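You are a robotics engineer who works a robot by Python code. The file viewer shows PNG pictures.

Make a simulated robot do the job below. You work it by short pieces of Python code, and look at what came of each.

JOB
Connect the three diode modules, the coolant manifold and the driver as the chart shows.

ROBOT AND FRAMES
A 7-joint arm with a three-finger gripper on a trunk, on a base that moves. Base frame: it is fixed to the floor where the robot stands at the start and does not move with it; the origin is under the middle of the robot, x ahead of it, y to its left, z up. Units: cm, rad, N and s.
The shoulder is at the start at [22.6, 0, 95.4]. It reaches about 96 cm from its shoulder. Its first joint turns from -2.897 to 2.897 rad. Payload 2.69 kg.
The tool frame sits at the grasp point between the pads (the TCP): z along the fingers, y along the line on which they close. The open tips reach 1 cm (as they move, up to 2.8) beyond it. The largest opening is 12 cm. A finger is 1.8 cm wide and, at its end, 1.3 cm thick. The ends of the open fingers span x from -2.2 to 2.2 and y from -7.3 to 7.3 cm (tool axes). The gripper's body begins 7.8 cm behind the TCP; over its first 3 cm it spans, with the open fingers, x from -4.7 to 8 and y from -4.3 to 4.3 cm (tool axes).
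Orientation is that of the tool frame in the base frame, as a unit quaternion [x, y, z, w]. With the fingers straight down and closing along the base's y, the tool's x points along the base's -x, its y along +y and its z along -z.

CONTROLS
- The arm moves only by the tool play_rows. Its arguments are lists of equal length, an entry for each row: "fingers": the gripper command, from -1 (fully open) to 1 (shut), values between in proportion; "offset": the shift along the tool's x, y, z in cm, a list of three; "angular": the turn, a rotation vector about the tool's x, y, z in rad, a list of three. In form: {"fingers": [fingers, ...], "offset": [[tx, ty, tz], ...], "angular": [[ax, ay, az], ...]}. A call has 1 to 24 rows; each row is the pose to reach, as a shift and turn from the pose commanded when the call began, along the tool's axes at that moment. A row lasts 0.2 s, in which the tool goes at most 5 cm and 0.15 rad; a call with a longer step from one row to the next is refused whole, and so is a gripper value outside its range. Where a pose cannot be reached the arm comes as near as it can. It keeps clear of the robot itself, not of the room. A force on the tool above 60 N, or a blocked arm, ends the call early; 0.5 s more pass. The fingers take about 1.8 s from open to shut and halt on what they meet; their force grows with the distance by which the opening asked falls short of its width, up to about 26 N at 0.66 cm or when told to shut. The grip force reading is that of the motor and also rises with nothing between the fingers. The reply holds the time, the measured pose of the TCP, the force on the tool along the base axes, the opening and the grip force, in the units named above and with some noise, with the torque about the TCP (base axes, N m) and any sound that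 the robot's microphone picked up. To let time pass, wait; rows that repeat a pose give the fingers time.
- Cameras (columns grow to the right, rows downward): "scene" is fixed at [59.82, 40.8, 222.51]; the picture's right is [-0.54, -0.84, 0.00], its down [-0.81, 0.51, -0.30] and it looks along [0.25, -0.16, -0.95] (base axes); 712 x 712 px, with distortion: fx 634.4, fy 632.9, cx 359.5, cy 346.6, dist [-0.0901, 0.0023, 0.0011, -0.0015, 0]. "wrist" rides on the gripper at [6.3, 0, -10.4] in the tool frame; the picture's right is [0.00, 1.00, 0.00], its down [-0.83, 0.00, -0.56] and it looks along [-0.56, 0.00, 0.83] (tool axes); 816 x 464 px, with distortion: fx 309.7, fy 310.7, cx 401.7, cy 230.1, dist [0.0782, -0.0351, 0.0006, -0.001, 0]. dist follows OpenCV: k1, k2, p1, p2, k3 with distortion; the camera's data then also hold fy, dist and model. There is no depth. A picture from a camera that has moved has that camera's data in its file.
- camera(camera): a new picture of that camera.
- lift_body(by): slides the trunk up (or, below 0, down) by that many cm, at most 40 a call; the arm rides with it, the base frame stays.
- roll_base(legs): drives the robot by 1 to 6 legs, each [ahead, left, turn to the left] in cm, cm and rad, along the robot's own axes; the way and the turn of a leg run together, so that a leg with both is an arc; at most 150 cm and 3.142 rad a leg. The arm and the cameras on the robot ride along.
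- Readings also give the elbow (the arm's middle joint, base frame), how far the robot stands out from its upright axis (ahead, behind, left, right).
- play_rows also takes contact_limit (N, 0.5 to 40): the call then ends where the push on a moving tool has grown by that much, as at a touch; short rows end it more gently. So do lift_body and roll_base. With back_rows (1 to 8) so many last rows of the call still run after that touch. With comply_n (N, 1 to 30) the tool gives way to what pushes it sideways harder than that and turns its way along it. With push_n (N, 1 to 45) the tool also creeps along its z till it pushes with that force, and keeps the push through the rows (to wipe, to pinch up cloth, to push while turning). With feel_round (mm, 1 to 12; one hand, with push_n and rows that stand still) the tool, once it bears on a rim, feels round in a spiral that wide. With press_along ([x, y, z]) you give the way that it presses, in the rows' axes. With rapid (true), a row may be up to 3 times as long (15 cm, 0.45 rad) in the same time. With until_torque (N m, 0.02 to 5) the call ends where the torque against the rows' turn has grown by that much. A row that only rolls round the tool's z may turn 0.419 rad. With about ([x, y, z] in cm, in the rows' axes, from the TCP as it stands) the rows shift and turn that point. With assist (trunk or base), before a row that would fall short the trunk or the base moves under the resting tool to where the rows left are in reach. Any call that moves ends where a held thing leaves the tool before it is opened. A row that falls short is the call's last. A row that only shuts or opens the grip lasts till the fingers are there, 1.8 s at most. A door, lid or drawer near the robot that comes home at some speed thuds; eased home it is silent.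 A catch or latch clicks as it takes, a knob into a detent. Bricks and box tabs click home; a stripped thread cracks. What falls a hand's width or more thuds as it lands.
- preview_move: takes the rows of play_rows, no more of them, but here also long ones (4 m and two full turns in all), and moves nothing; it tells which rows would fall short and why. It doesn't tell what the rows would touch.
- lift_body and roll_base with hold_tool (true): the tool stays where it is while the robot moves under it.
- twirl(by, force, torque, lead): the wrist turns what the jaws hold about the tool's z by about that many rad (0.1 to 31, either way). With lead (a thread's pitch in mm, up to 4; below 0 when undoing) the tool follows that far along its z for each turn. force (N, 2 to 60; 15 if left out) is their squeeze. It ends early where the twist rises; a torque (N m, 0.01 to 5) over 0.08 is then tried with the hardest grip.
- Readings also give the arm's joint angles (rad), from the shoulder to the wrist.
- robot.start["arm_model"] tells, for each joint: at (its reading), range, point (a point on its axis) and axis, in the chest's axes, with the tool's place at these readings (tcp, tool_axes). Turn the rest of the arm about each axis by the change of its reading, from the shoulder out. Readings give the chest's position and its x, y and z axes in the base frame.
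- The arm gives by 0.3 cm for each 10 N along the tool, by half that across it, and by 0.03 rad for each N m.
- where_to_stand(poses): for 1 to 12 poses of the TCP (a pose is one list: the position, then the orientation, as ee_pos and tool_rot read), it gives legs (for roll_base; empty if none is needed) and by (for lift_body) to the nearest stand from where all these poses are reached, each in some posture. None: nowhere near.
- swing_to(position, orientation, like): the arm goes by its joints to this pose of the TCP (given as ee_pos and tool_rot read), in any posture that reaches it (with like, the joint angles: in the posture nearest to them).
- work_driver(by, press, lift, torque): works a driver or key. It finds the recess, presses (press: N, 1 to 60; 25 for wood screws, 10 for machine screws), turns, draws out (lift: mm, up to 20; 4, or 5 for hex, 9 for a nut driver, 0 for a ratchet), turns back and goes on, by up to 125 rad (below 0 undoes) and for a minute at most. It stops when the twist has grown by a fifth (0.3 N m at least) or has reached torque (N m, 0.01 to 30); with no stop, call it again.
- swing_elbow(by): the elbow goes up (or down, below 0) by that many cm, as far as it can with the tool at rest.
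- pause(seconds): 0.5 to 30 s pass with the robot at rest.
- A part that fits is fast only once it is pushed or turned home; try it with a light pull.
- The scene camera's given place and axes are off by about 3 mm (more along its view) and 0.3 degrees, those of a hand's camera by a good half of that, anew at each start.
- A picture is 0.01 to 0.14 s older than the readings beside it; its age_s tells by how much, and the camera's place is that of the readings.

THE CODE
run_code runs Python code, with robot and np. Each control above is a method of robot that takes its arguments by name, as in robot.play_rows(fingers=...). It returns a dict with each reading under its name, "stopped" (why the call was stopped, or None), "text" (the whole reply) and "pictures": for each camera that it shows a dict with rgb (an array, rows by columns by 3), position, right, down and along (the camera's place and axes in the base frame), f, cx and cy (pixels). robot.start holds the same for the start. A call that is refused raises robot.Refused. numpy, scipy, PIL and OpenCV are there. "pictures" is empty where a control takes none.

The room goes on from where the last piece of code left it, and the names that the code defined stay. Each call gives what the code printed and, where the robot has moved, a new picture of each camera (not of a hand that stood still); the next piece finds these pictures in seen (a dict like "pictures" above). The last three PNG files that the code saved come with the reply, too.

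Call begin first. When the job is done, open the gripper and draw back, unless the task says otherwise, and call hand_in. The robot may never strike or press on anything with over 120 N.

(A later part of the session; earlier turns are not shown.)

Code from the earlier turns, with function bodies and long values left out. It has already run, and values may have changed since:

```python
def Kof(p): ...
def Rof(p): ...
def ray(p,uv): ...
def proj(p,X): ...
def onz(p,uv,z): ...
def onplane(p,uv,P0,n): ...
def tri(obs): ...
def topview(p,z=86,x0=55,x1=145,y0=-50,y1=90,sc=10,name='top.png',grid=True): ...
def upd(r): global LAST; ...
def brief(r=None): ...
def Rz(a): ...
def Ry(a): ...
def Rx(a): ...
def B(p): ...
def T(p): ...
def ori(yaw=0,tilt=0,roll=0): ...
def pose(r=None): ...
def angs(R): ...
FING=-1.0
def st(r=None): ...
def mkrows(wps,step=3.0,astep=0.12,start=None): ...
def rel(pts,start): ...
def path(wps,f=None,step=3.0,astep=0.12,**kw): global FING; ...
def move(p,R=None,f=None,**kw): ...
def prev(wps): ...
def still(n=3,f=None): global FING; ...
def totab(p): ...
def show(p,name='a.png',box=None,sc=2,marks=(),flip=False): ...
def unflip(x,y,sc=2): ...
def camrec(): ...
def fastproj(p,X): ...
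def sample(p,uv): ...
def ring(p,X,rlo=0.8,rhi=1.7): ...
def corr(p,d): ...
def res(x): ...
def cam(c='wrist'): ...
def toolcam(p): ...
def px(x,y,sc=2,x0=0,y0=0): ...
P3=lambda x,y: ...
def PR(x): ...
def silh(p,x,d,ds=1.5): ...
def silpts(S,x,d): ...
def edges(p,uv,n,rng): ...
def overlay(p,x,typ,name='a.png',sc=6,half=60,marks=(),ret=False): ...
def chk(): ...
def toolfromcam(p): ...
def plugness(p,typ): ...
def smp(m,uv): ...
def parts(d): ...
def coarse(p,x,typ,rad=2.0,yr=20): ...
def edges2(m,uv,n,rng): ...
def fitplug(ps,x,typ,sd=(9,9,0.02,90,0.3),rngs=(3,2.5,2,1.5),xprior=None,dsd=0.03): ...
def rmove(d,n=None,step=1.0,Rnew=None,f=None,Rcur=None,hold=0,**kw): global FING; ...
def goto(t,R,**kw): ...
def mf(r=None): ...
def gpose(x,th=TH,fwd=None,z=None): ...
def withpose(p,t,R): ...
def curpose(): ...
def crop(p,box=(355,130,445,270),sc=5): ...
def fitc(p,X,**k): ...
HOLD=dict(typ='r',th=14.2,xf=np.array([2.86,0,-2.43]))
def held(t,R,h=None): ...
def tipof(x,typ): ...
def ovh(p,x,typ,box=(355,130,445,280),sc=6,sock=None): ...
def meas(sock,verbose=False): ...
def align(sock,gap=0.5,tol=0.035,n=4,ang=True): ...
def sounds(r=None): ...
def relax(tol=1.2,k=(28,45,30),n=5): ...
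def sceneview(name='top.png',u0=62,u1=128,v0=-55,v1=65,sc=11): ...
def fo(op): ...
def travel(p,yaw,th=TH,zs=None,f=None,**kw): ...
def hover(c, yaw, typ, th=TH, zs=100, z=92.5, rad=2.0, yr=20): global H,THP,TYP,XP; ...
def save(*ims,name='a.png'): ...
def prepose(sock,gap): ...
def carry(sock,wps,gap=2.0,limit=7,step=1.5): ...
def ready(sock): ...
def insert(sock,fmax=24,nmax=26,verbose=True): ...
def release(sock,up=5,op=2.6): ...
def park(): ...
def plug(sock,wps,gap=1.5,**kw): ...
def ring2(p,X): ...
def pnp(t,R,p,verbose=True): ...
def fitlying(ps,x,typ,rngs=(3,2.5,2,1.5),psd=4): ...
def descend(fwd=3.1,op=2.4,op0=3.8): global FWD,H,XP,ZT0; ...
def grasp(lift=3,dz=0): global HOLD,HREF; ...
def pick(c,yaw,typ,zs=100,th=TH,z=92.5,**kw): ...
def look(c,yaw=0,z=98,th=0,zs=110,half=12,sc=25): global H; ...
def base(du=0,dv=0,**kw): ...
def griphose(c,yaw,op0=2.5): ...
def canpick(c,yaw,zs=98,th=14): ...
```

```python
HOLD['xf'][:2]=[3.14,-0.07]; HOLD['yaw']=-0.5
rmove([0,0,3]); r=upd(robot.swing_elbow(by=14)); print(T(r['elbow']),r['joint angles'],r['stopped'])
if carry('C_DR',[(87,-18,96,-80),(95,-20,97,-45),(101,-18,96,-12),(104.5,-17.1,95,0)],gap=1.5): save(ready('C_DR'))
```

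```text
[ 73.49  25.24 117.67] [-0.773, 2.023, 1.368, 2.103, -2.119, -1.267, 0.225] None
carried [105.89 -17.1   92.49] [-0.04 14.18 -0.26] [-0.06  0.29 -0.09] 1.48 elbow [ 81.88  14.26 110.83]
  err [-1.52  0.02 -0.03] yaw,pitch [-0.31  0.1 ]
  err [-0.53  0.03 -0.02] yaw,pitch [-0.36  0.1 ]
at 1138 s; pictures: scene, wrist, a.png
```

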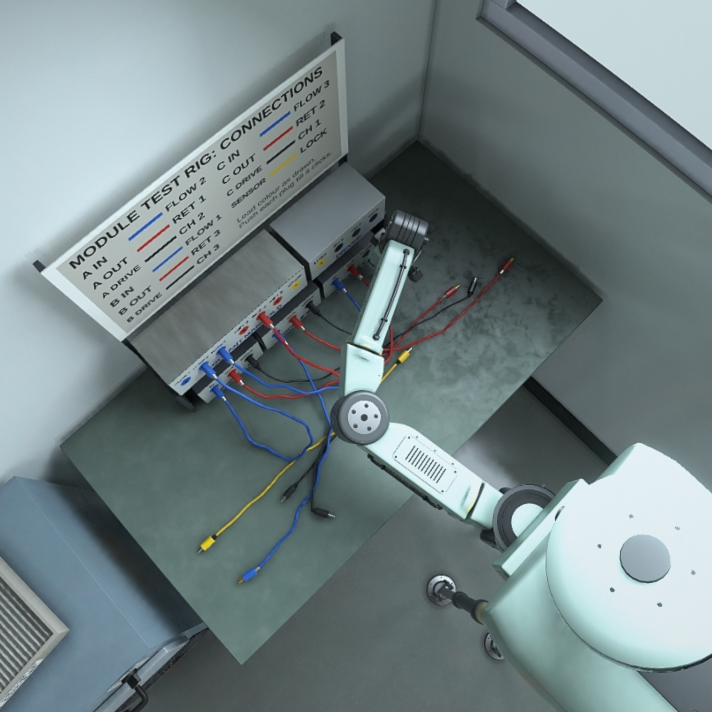

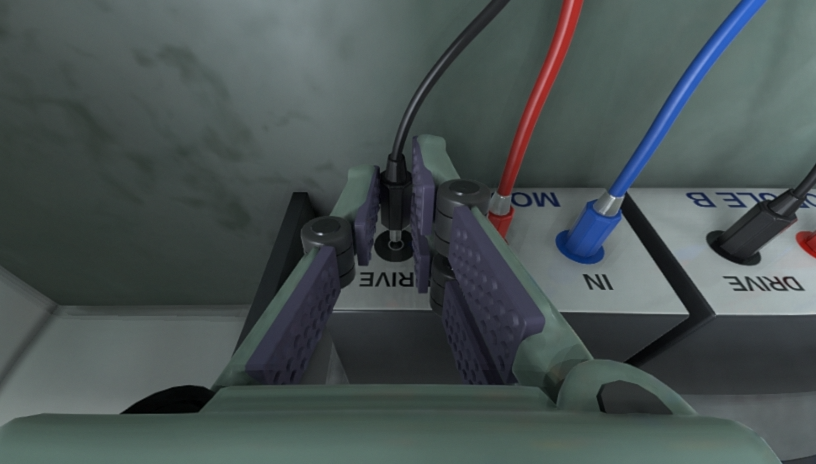

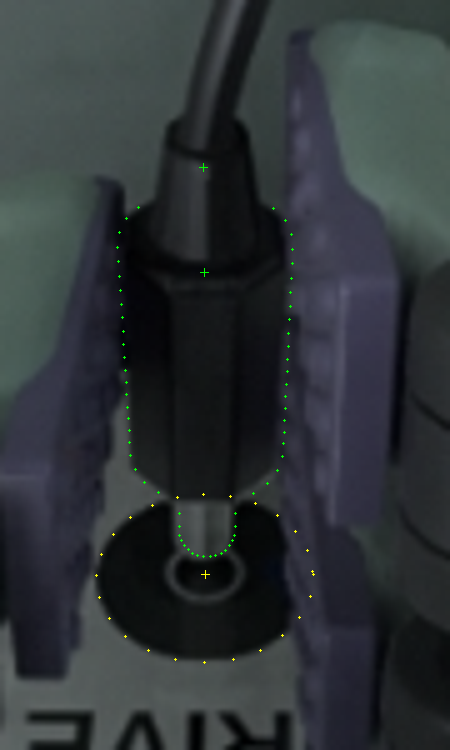

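```python
rmove([0,-0.05,0],hold=2)
if insert('C_DR'):
    a=release('C_DR'); travel((88,-20,106),0,0,zs=106,f=-1); still(2); st(); t,R,H=curpose(); topview(H,85.7,78,112,-48,12,20,'top.png')
```

```text
-0.24:0/0.2/0.2 -0.04:0/0.1/0.3 0.06:1/0.9/0.7 0.21:1/0.5/0.5 0.24:2/0.2/0.1 0.38:4/1.5/-0.1 0.59:3/0.9/-0.5 0.72:5/1.5/-0.0 0.78:6/0.3/-0.5 0.84:8/0.7/-0.5 0.98:11/1.0/-0.4 1.14:10/0.5/-0.8 1.33:9/0.5/0.5['heard: snap'] 1.39:13/0.8/-0.8 1.37:15/1.1/-1.3 1.35:18/1.5/0.5
INSERT C_DR snapped err [1.35 0.02 0.04] T [0.02 0.37 0.08]
pull test [ 3.89 -0.83 -0.29] depth 1.36 -> 1.38 []
released []
t 1174.0 uvz [ 88.13 -19.93 105.93] yaw,tilt,roll [0.36 0.24 0.09] F [0.22 0.06 0.3 ] open 12.03 gf 0.0 
   j [-0.354, 2.025, 1.239, 1.621, -2.058, -1.845, -1.412] elb [ 79.54  13.08 118.26] stop: None
   >> ['mean force: [-0.14, 0.28, 0.12]', "joints allow a turn about the tool's z of: [4.363, -1.571]"]
at 1174 s; pictures: scene, wrist, top.png
```

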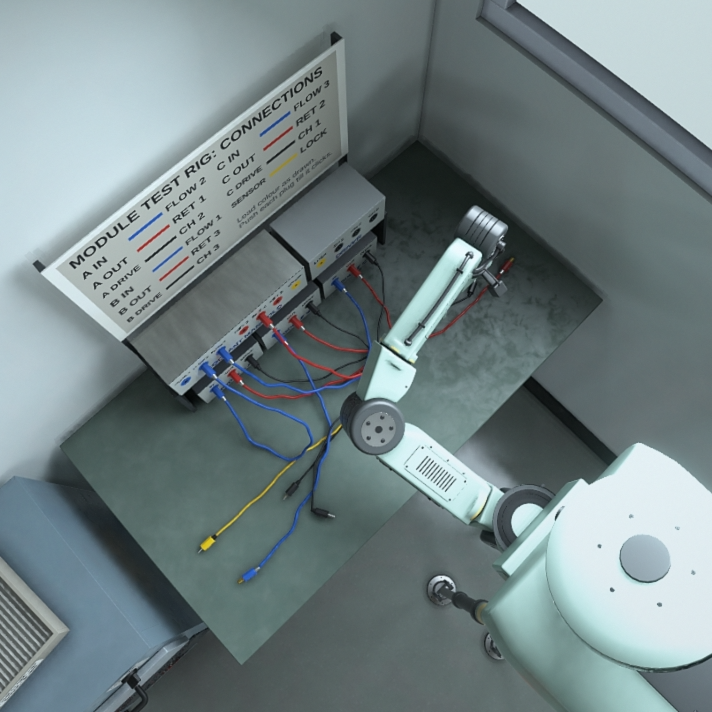

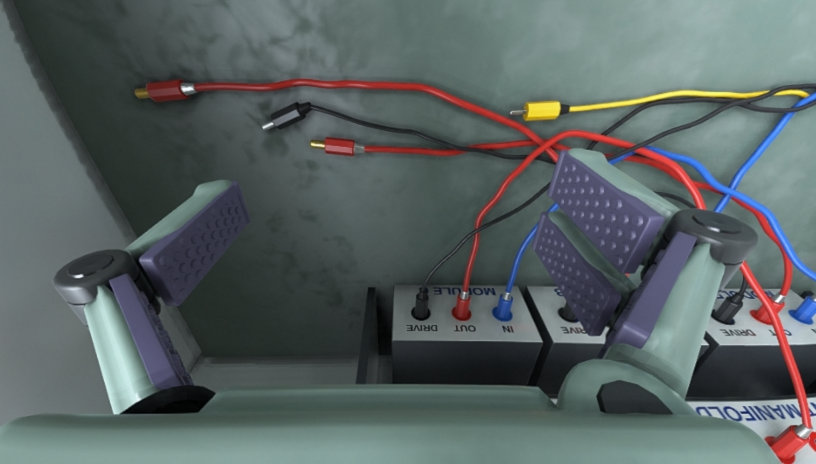

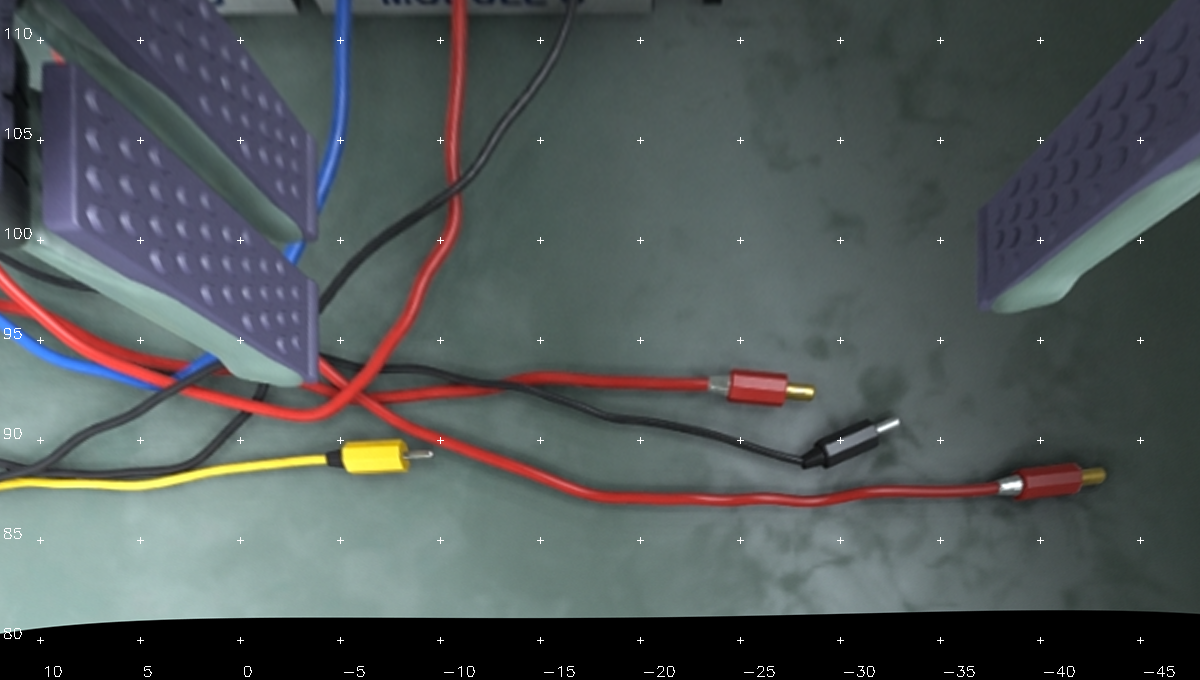

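```python
def putdown(c,yaw,zc=92):
    th=HOLD['th']; t=np.array([c[0],c[1],0])-Rz(np.radians(yaw))@[HOLD['xf'][0]-1.4,0,0]
    path([((t[0],t[1],zc),ori(yaw,th))],step=1.2,astep=0.08,contact_limit=5)
    path([((t[0],t[1],88.45),ori(yaw,th))],step=0.4,contact_limit=3); still(4,f=fo(3.0)); rmove([0,0,4],step=0.8); print('put down',pose()[0],sounds())
if pick((88.0,-40.4),-86,'r',zs=102):
    putdown((72,-33),-120)
    a=hover((89.8,-30.3),-66,'k',zs=97); save(a)
```

```text
hover [ 87.76 -41.73  85.7  -83.56  -0.01   0.  ] 0.6 [0.95 1.53 2.74] elbow [ 83.82   0.43 106.82]
hover [ 87.76 -41.72  85.7  -83.57  -0.66   0.  ] [0.96 1.53] low [ 87.89 -41.64  85.7  -83.78  -0.26   0.  ] [0.98 1.52]
touch z 88.26 expected 88.27 [0.43 0.07 2.65] [ 0.04 -0.06  0.  ]
grasp 1.47 1.47 25.9 [ 0.26  0.25 -0.41] [] {'typ': 'r', 'th': np.float64(14.053570722327903), 'xf': array([ 3.1 , -0.04, -2.58]), 'pitch': 0}
put down [ 72.7  -31.57  92.51] []
hover [ 90.15 -31.73  85.7  -67.23   0.02   0.  ] 0.58 [0.92 1.46 2.75] elbow [ 83.7   10.11 107.12]
at 1207 s; pictures: scene, wrist, a.png
```

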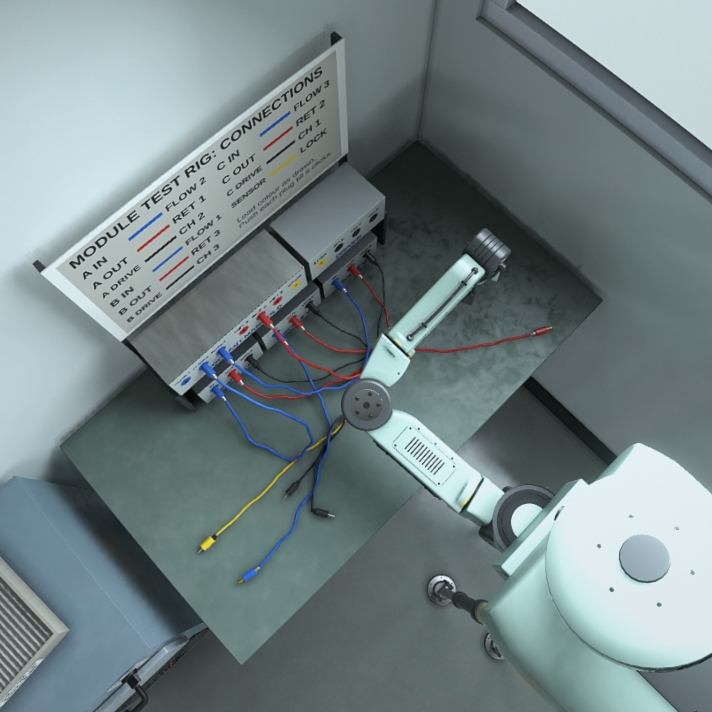

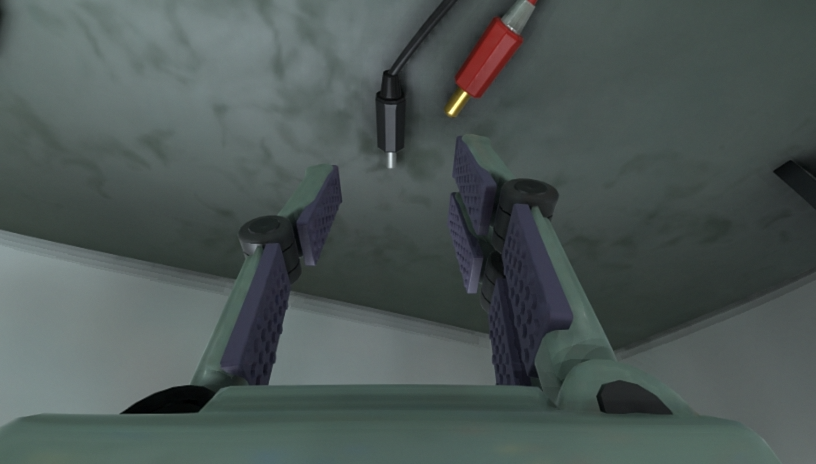

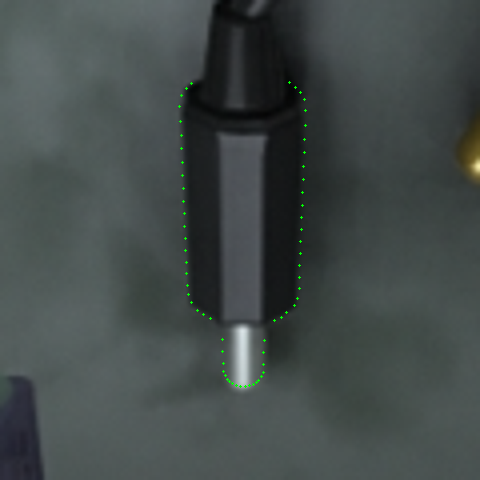

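```python
dz=descend(op=2.3,op0=3.4)
if abs(dz)<0.2:
    a=grasp()
    if carry('CH2',[(90,-26,97,-62),(94,-20,104,-35),(100,-15,108,-8)],limit=4,step=1.0): save(a,ready('CH2'))
    else: save(a)
```

```text
hover [ 90.15 -31.73  85.7  -67.23   0.     0.  ] [0.92 1.46] low [ 90.11 -31.67  85.7  -67.13   0.     0.  ] [0.89 1.46]
touch z 88.29 expected 88.27 [ 0.11 -0.34  2.27] [ 0.03 -0.06 -0.01]
grasp 1.52 1.52 26.0 [ 0.14 -0.01 -0.04] [] {'typ': 'k', 'th': np.float64(13.90255615185437), 'xf': array([ 3.1 , -0.04, -2.56]), 'pitch': 0}
carried [105.61 -14.17 106.99] [-0.13 13.74  0.02] [-0.4   0.09 -0.46] 1.48 elbow [ 80.1   13.3  116.58]
  err [-1.86 -0.   -0.08] yaw,pitch [ 0.13 -0.28]
  err [-0.51  0.03 -0.  ] yaw,pitch [ 0.12 -0.25]
at 1236 s; pictures: scene, wrist, a.png
```

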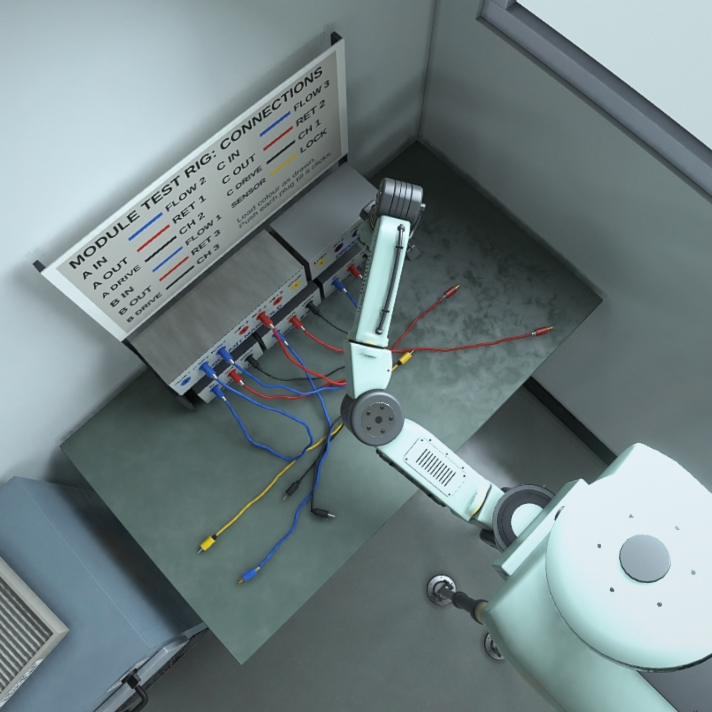

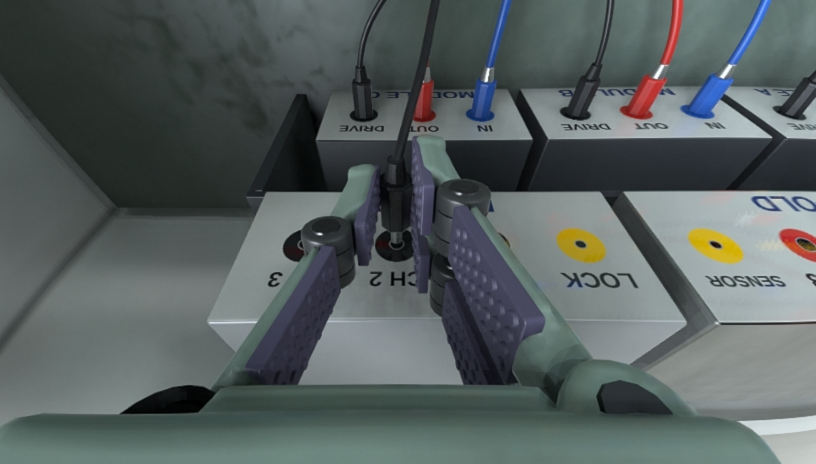

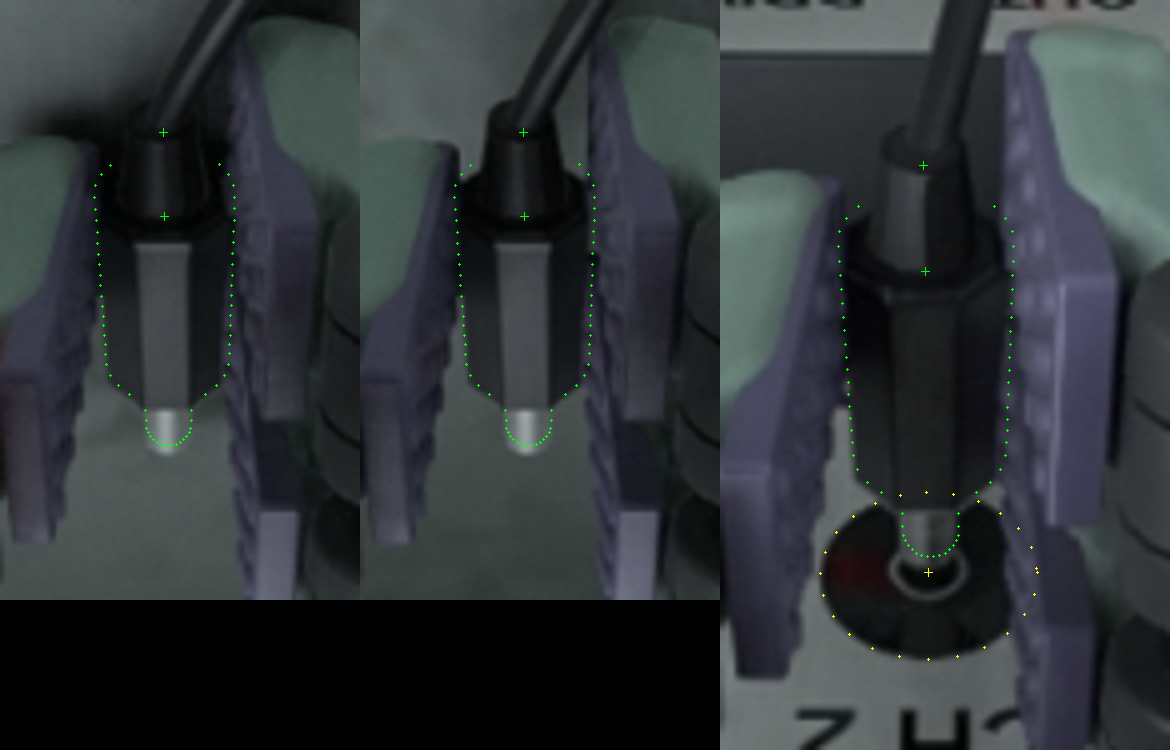

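```python
HOLD['xf'][:2]=[3.27,-0.08]; align('CH2')
if insert('CH2'):
    a=release('CH2'); travel((85,0,112),0,10,zs=112,f=-1); travel((80,14,106),0,0,zs=106); still(2); st(); t,R,H=curpose(); topview(H,85.7,68,108,-20,42,20,'top.png')
```

```text
err [-0.34 -0.01 -0.  ] yaw,pitch [ 0.12 -0.26]
  err [-0.48 -0.02 -0.03] yaw,pitch [ 0.14 -0.26]
-0.25:-0/0.4/0.0 -0.11:0/0.2/0.0 0.04:-0/0.0/0.0 0.24:0/0.6/-0.0 0.33:2/0.3/0.0 0.44:4/1.0/-0.3 0.59:3/1.2/-0.2 0.71:3/0.2/-0.4 0.83:5/1.0/-0.5 0.89:7/1.1/-0.8 0.97:9/1.7/0.3 1.04:12/0.9/0.2 1.23:9/0.3/0.2 1.43:9/-0.3/-0.5['heard: snap'] 1.44:13/0.1/-0.2 1.44:17/1.1/-0.7
INSERT CH2 snapped err [ 1.44  0.01 -0.02] T [0.02 0.39 0.08]
pull test [ 4.02 -1.05  0.09] depth 1.44 -> 1.44 []
released []
t 1271.5 uvz [ 80.02  13.97 105.95] yaw,tilt,roll [-0.09 -0.48 -0.18] F [ 1.06 -0.83  0.  ] open 12.02 gf 0.1 
   j [-1.41, 1.916, 0.944, 2.056, -2.21, -1.909, -0.866] elb [ 56.28  37.24 115.55] stop: None
   >> ['mean force: [0.19, 0.2, -0.29]', "joints allow a turn about the tool's z of: [3.84, -0.175]"]
at 1272 s; pictures: scene, wrist, top.png
```

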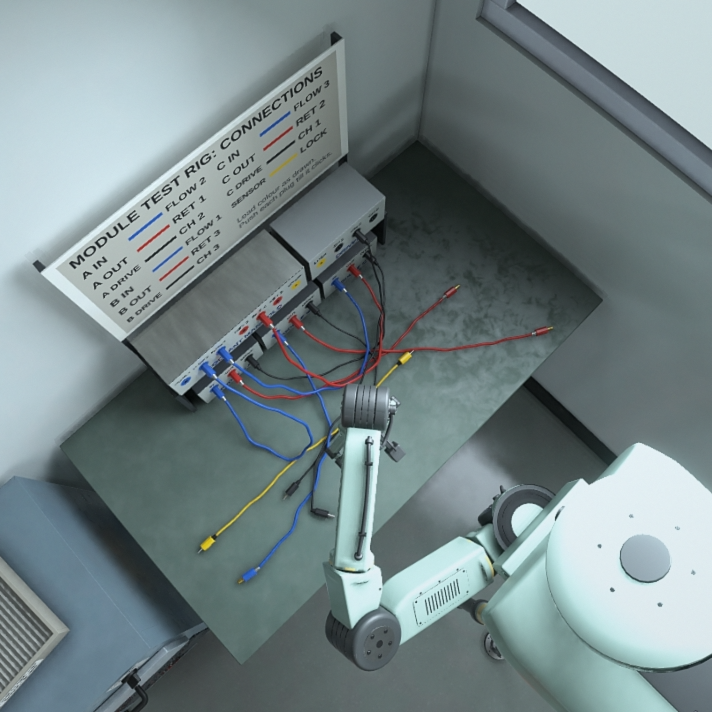

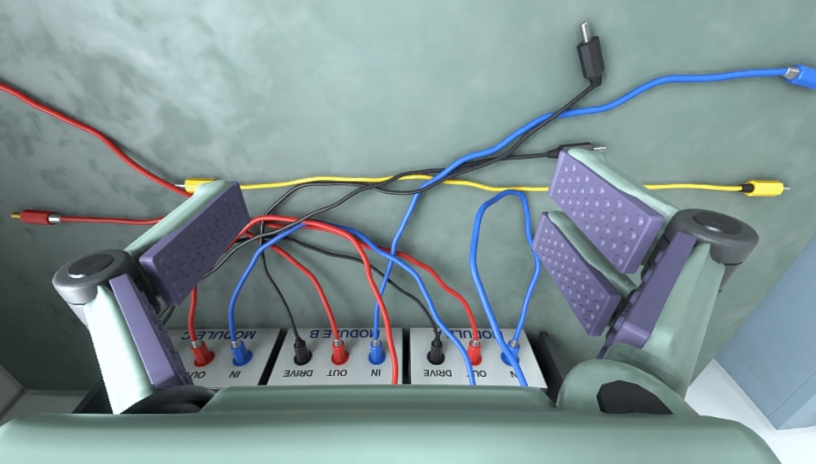

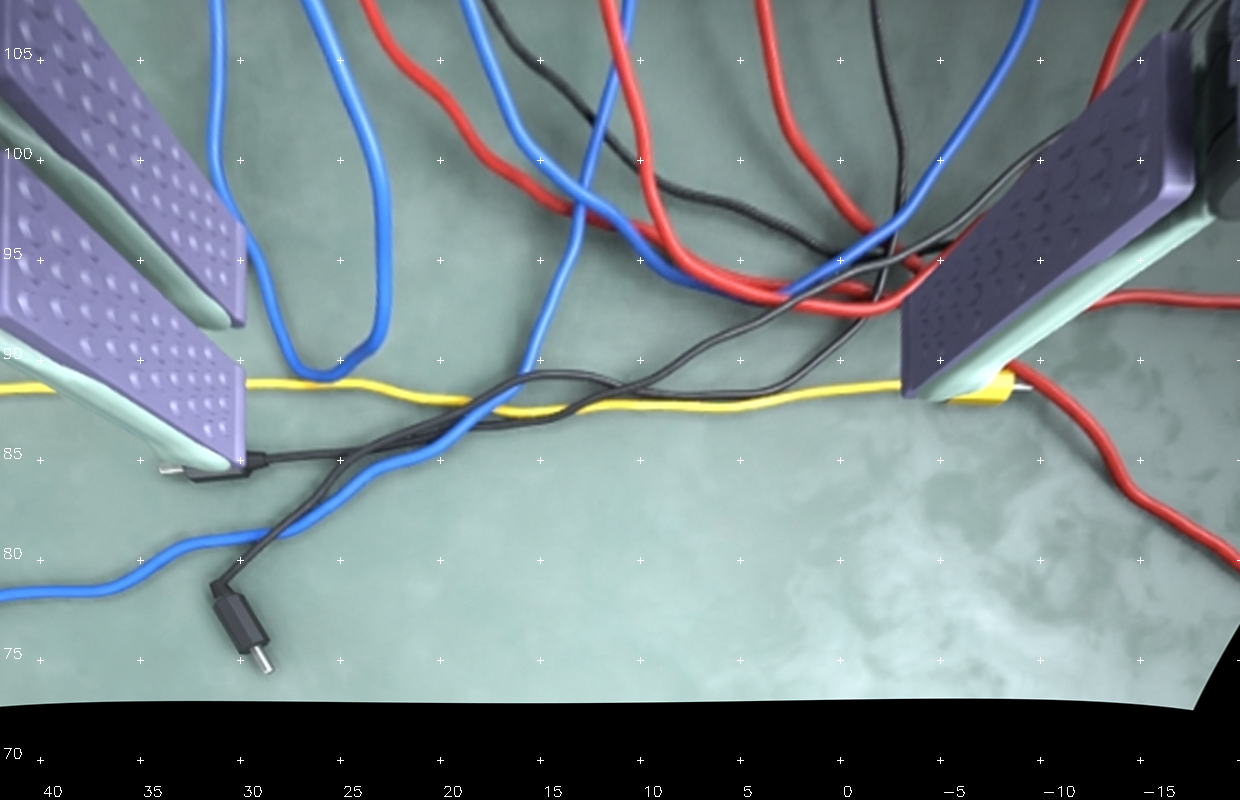

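```python
base(-6)
if canpick((77,30),-155,100):
    pick((77,30),-155,'k',zs=100,fwd=2.1,op=2.3,op0=3.4); st()
    prev([((77,28,98),ori(-155,14)),((73,15,100),ori(-150,10)),((72,-5,100),ori(-135,10)),((76,-25,98),ori(-115,14)),((84,-38,92),ori(-90,14))])
```

```text
base [19.52  4.81  0.  ] 0.201 None [ 73.98  13.83 105.96]
every row is in reach
hover [  75.11   29.36   85.7  -149.53    0.01    0.  ] 0.55 [0.87 1.47 2.75] elbow [ 47.21  39.53 111.25]
hover [  75.11   29.36   85.7  -149.51    0.      0.  ] [0.87 1.47] low [  75.19   29.34   85.7  -148.9    -0.02    0.  ] [0.69 1.48]
touch z 88.22 expected 88.27 [0.32 0.26 1.88] [-0.03 -0.08  0.02]
grasp 1.51 1.51 26.3 [ 0.35 -0.09 -0.09] [] {'typ': 'k', 'th': np.float64(13.986492123937825), 'xf': array([ 2.1 , -0.04, -2.56]), 'pitch': 0}
t 1292.0 uvz [76.91 30.4  91.26] yaw,tilt,roll [-148.93   14.04   -0.04] F [0.65 0.17 0.  ] open 1.51 gf 26.3 
   j [-1.548, 1.819, 1.442, 1.805, -2.026, -1.801, 2.293] elb [ 46.63  39.87 110.78] stop: None
   >> ['mean force: [0.36, -0.02, -0.09]', "joints allow a turn about the tool's z of: [0.698, -0.873]"]
every row is in reach
at 1292 s; pictures: scene, wrist, a.png
```

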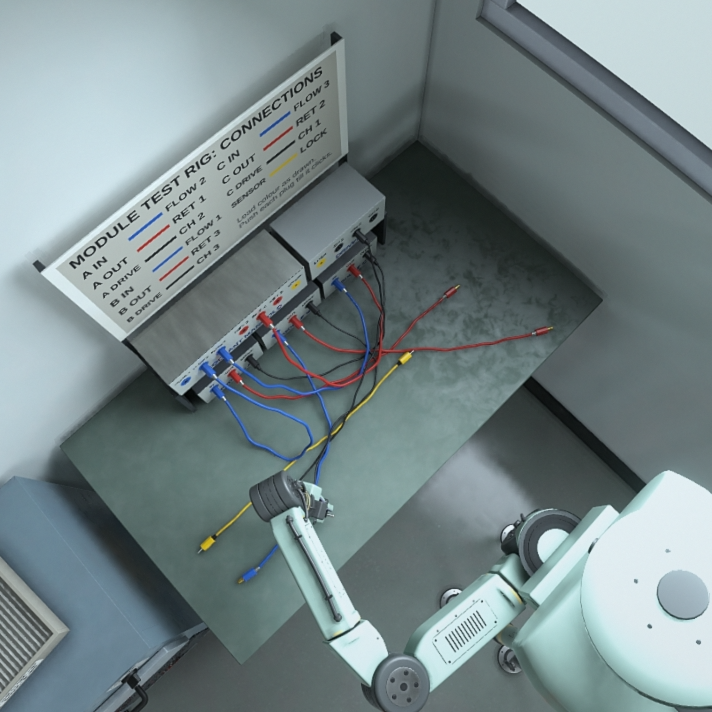

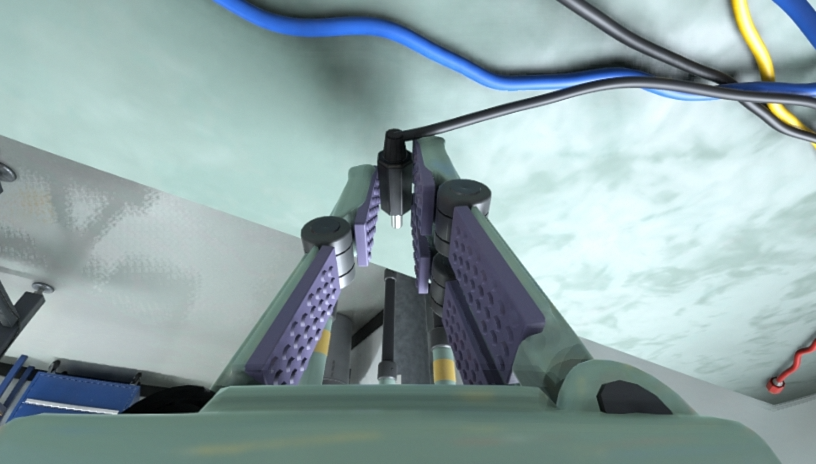

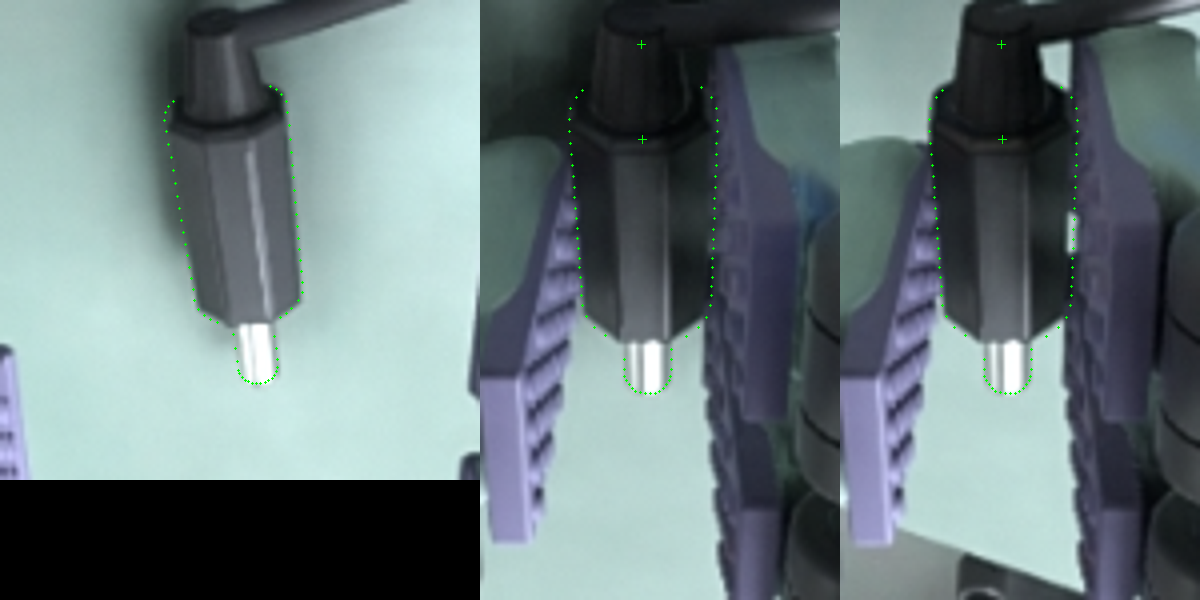

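```python
path([((76,28,98),ori(-150,14)),((69,15,100),ori(-155,10)),((68,-5,100),ori(-150,10)),((73,-22,99),ori(-130,14))],step=1.2,astep=0.08,contact_limit=4); still(3); st(); S=sceneview(u0=60,u1=122,v0=-40,v1=55,sc=13)
```

```text
t 1318.6 uvz [ 73.26 -21.97  99.1 ] yaw,tilt,roll [-129.86   13.98    0.36] F [-0.04 -0.2  -0.9 ] open 1.48 gf 25.7 
   j [-0.468, 1.89, 1.222, 1.955, -2.155, -1.562, 0.675] elb [ 73.91  17.34 113.6 ] stop: None
   >> ['mean force: [-0.06, 0.09, -0.27]', "joints allow a turn about the tool's z of: [2.443, -3.84]"]
at 1319 s; pictures: scene, wrist, top.png
```

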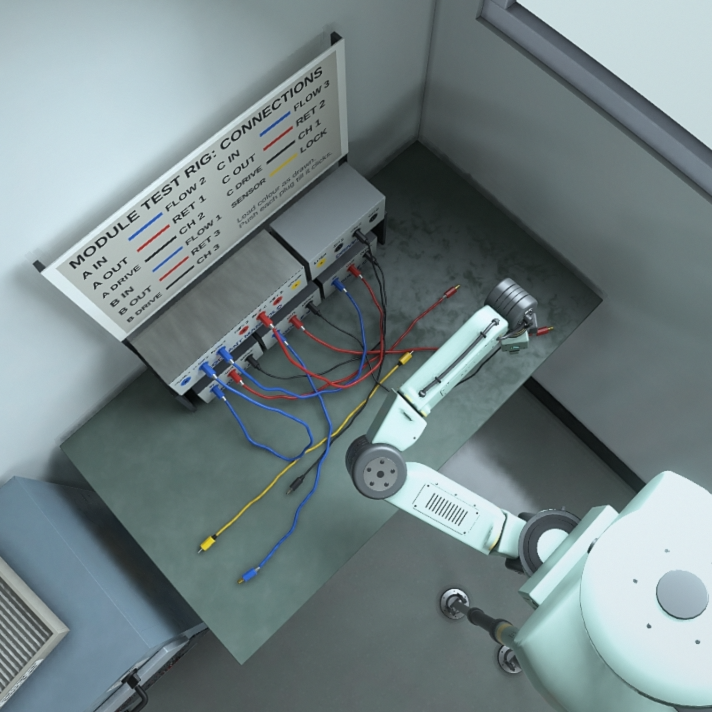

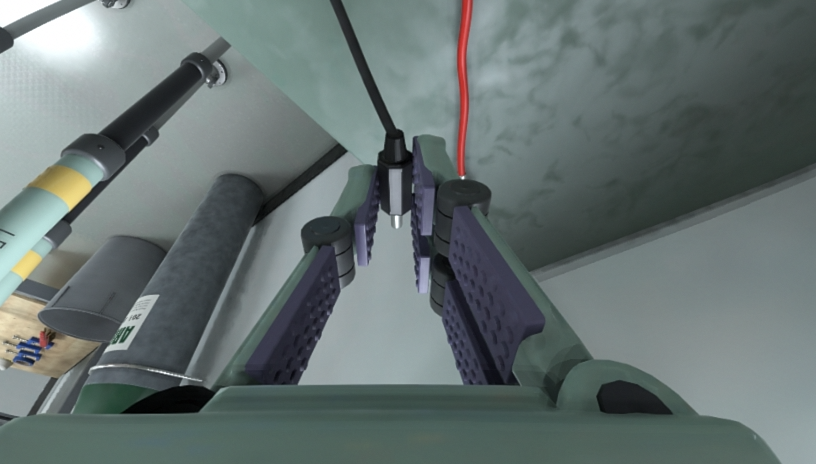

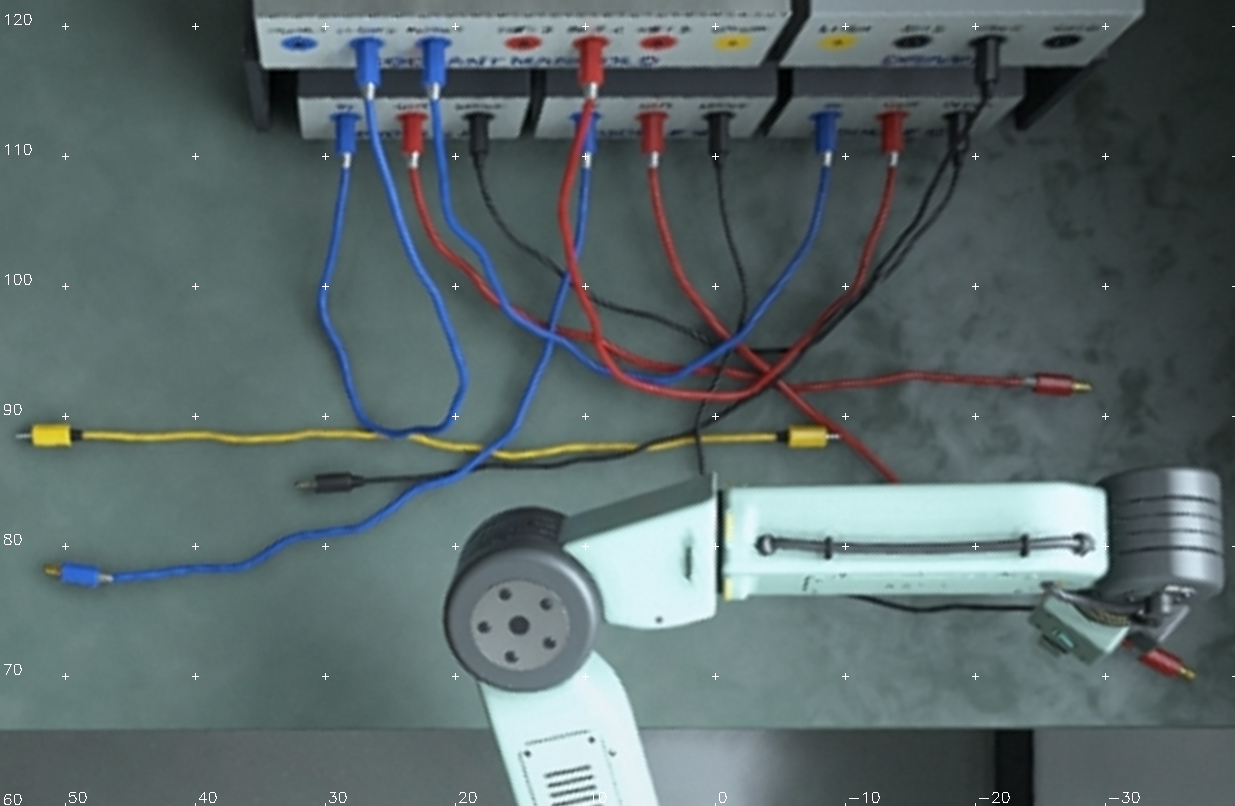

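```python
path([((80,-31,96),ori(-105,14))],step=1.2,contact_limit=4)
putdown((84,-35),-88)
pick((84,-35),-88,'k',zs=92.6); st()
```

```text
put down [ 83.91 -34.1   92.6 ] []
hover [ 84.06 -36.22  85.7  -84.32  -0.01   0.  ] 0.51 [0.78 1.49 2.75] elbow [ 76.92   6.09 112.03]
hover [ 84.06 -36.21  85.7  -84.38  -1.36   0.  ] [0.77 1.48] low [ 84.14 -36.29  85.7  -83.6    0.     0.  ] [0.91 1.47]
touch z 88.22 expected 88.27 [ 0.1  -0.27  1.84] [ 0.02 -0.05 -0.02]
grasp 1.47 1.47 25.3 [-0.   -0.15 -0.18] [] {'typ': 'k', 'th': np.float64(14.105921727809754), 'xf': array([ 3.1 , -0.04, -2.58]), 'pitch': 0}
t 1345.8 uvz [ 83.8  -33.26  91.31] yaw,tilt,roll [-83.54  14.1   -0.25] F [ 0.1  -0.53 -0.8 ] open 1.47 gf 25.3 
   j [-0.182, 1.868, 1.513, 1.658, -1.869, -1.353, -0.028] elb [ 76.69   8.19 112.  ] stop: None
   >> ['mean force: [0.03, -0.15, -0.18]', "joints allow a turn about the tool's z of: [2.967, -2.967]"]
at 1346 s; pictures: scene, wrist, a.png
```

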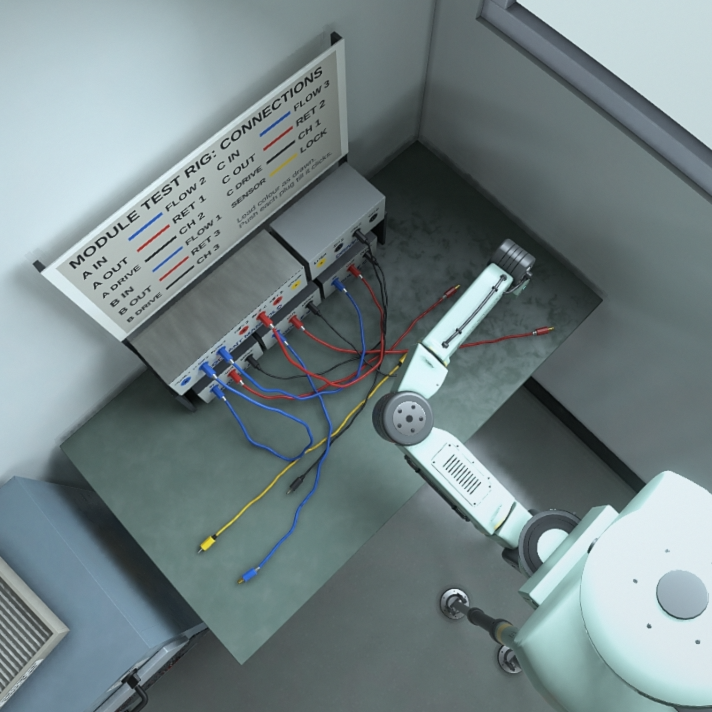

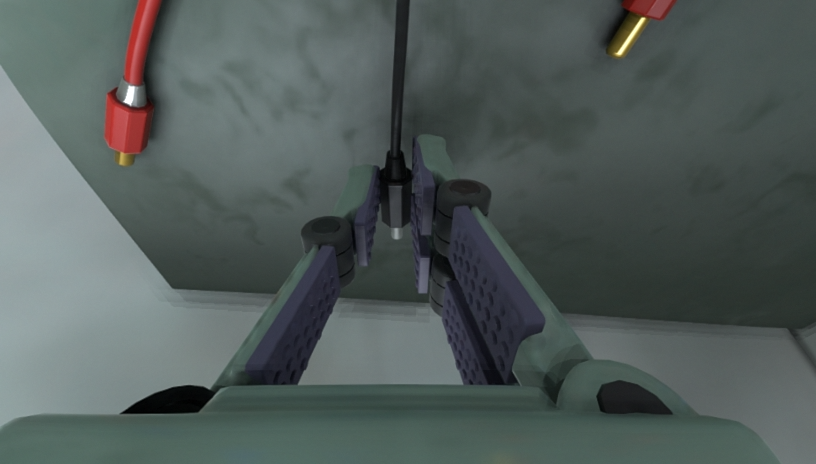

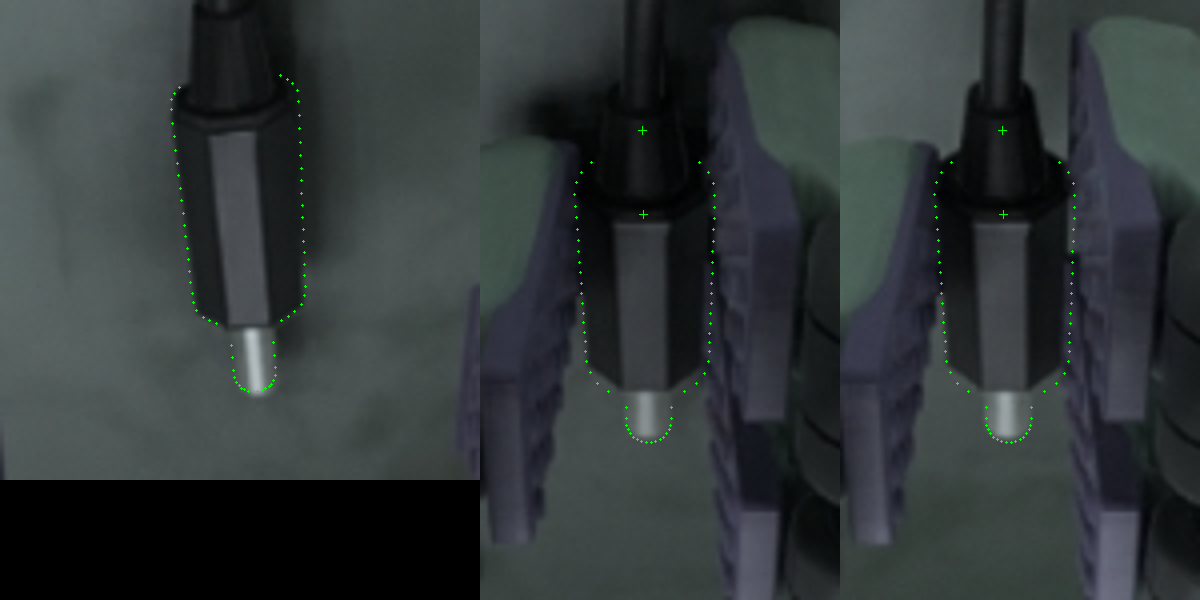

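```python
HOLD['xf'][:2]=[3.04,-0.06]
path([((85,-29,100),ori(-70,14))],step=1.5,contact_limit=4); base(6)
if carry('CH3',[(96,-24,107,-30),(103,-19.5,109.5,-3)],limit=4,gap=1.5): save(ready('CH3'))
```

```text
base [26.07  4.95  0.  ] 0.204 None [ 91.07 -28.94  99.99]
carried [105.99 -19.03 107.09] [ 0.23 13.99  0.07] [-0.35  0.16 -0.3 ] 1.47 elbow [ 80.37   8.82 117.08]
  err [-1.58  0.13  0.05] yaw,pitch [ 0.49 -0.24]
  err [-0.47 -0.02 -0.08] yaw,pitch [ 0.43 -0.28]
  err [-0.47 -0.02 -0.06] yaw,pitch [ 0.44 -0.27]
  err [-0.56  0.03  0.03] yaw,pitch [ 0.41 -0.23]
at 1364 s; pictures: scene, wrist, a.png
```

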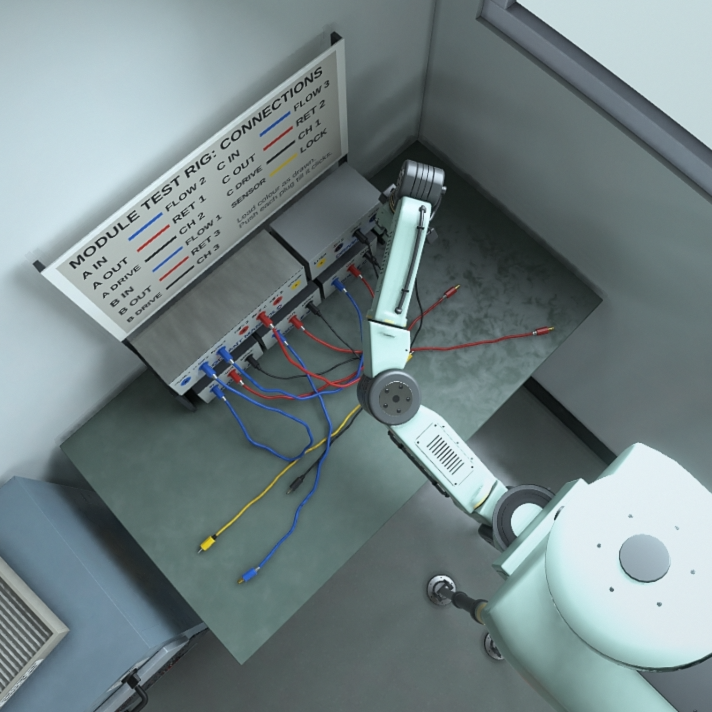

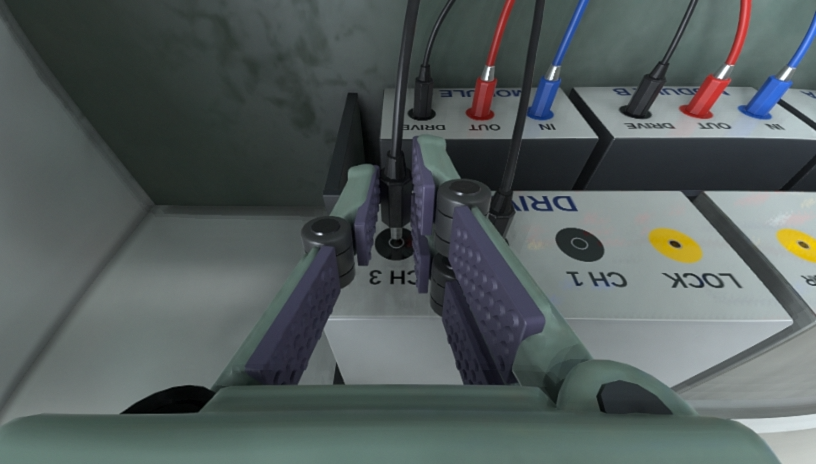

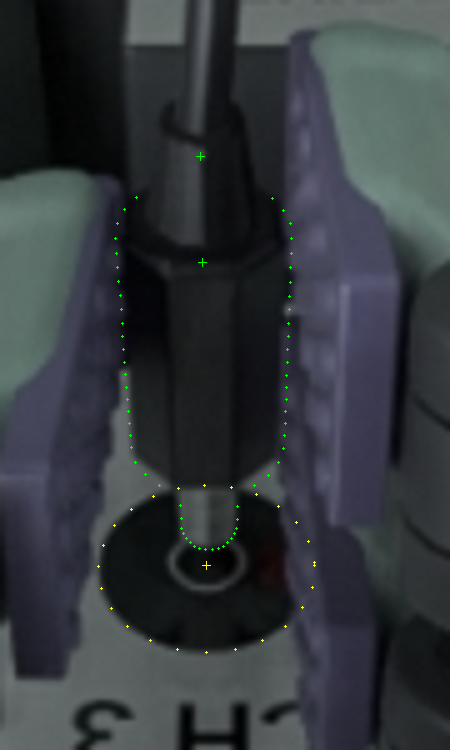

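```python
if insert('CH3'):
    a=release('CH3'); travel((86,10,112),20,14,zs=112,f=fo(4)); path([((80,30,104),ori(55,14))])
    if canpick((78,48.8),82,102): pick((78,48.8),82,'b',zs=102); st()
```

```text
-0.23:-0/-0.6/-0.2 -0.08:0/-0.5/0.3 0.06:-0/0.2/-0.0 0.20:0/0.7/0.6 0.28:2/1.4/-0.0 0.41:4/1.6/-0.3 0.63:3/1.1/-0.5 0.72:3/0.0/-0.5 0.76:4/-0.1/-0.4 0.83:7/0.4/1.1 0.92:10/1.7/-0.9 0.98:12/1.4/0.1 1.28:9/1.0/0.6['heard: snap'] 1.37:10/1.5/0.5 1.38:15/1.3/-0.0
INSERT CH3 snapped err [1.38 0.02 0.08] T [0.05 0.26 0.04]
pull test [ 5.71 -2.64  0.5 ] depth 1.38 -> 1.38 []
released []
every row is in reach
hover [78.11 50.93 85.7  81.48  0.01  0.  ] 0.59 [0.97 1.52 2.76] elbow [ 41.69  39.89 108.83]
hover [78.11 50.92 85.71 81.46  0.25  0.  ] [0.97 1.52] low [77.98 50.95 85.73 81.6   0.66  0.  ] [0.95 1.54]
touch z 88.21 expected 88.27 [1.02 0.03 2.31] [-0.04  0.04 -0.01]
grasp 1.49 1.49 26.0 [ 0.12 -0.3  -0.11] [] {'typ': 'b', 'th': np.float64(14.040374709923743), 'xf': array([ 3.1 , -0.04, -2.57]), 'pitch': 0}
t 1416.5 uvz [77.65 47.91 91.31] yaw,tilt,roll [81.43 14.06  0.22] F [-0.84  0.37  0.4 ] open 1.49 gf 26.0 
   j [-1.868, 1.737, 1.361, 1.874, -1.546, -1.688, -1.422] elb [ 41.34  39.87 107.85] stop: None
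   >> ['mean force: [0.18, -0.27, -0.11]', "joints allow a turn about the tool's z of: [4.363, -1.571]"]
at 1417 s; pictures: scene, wrist, a.png
```

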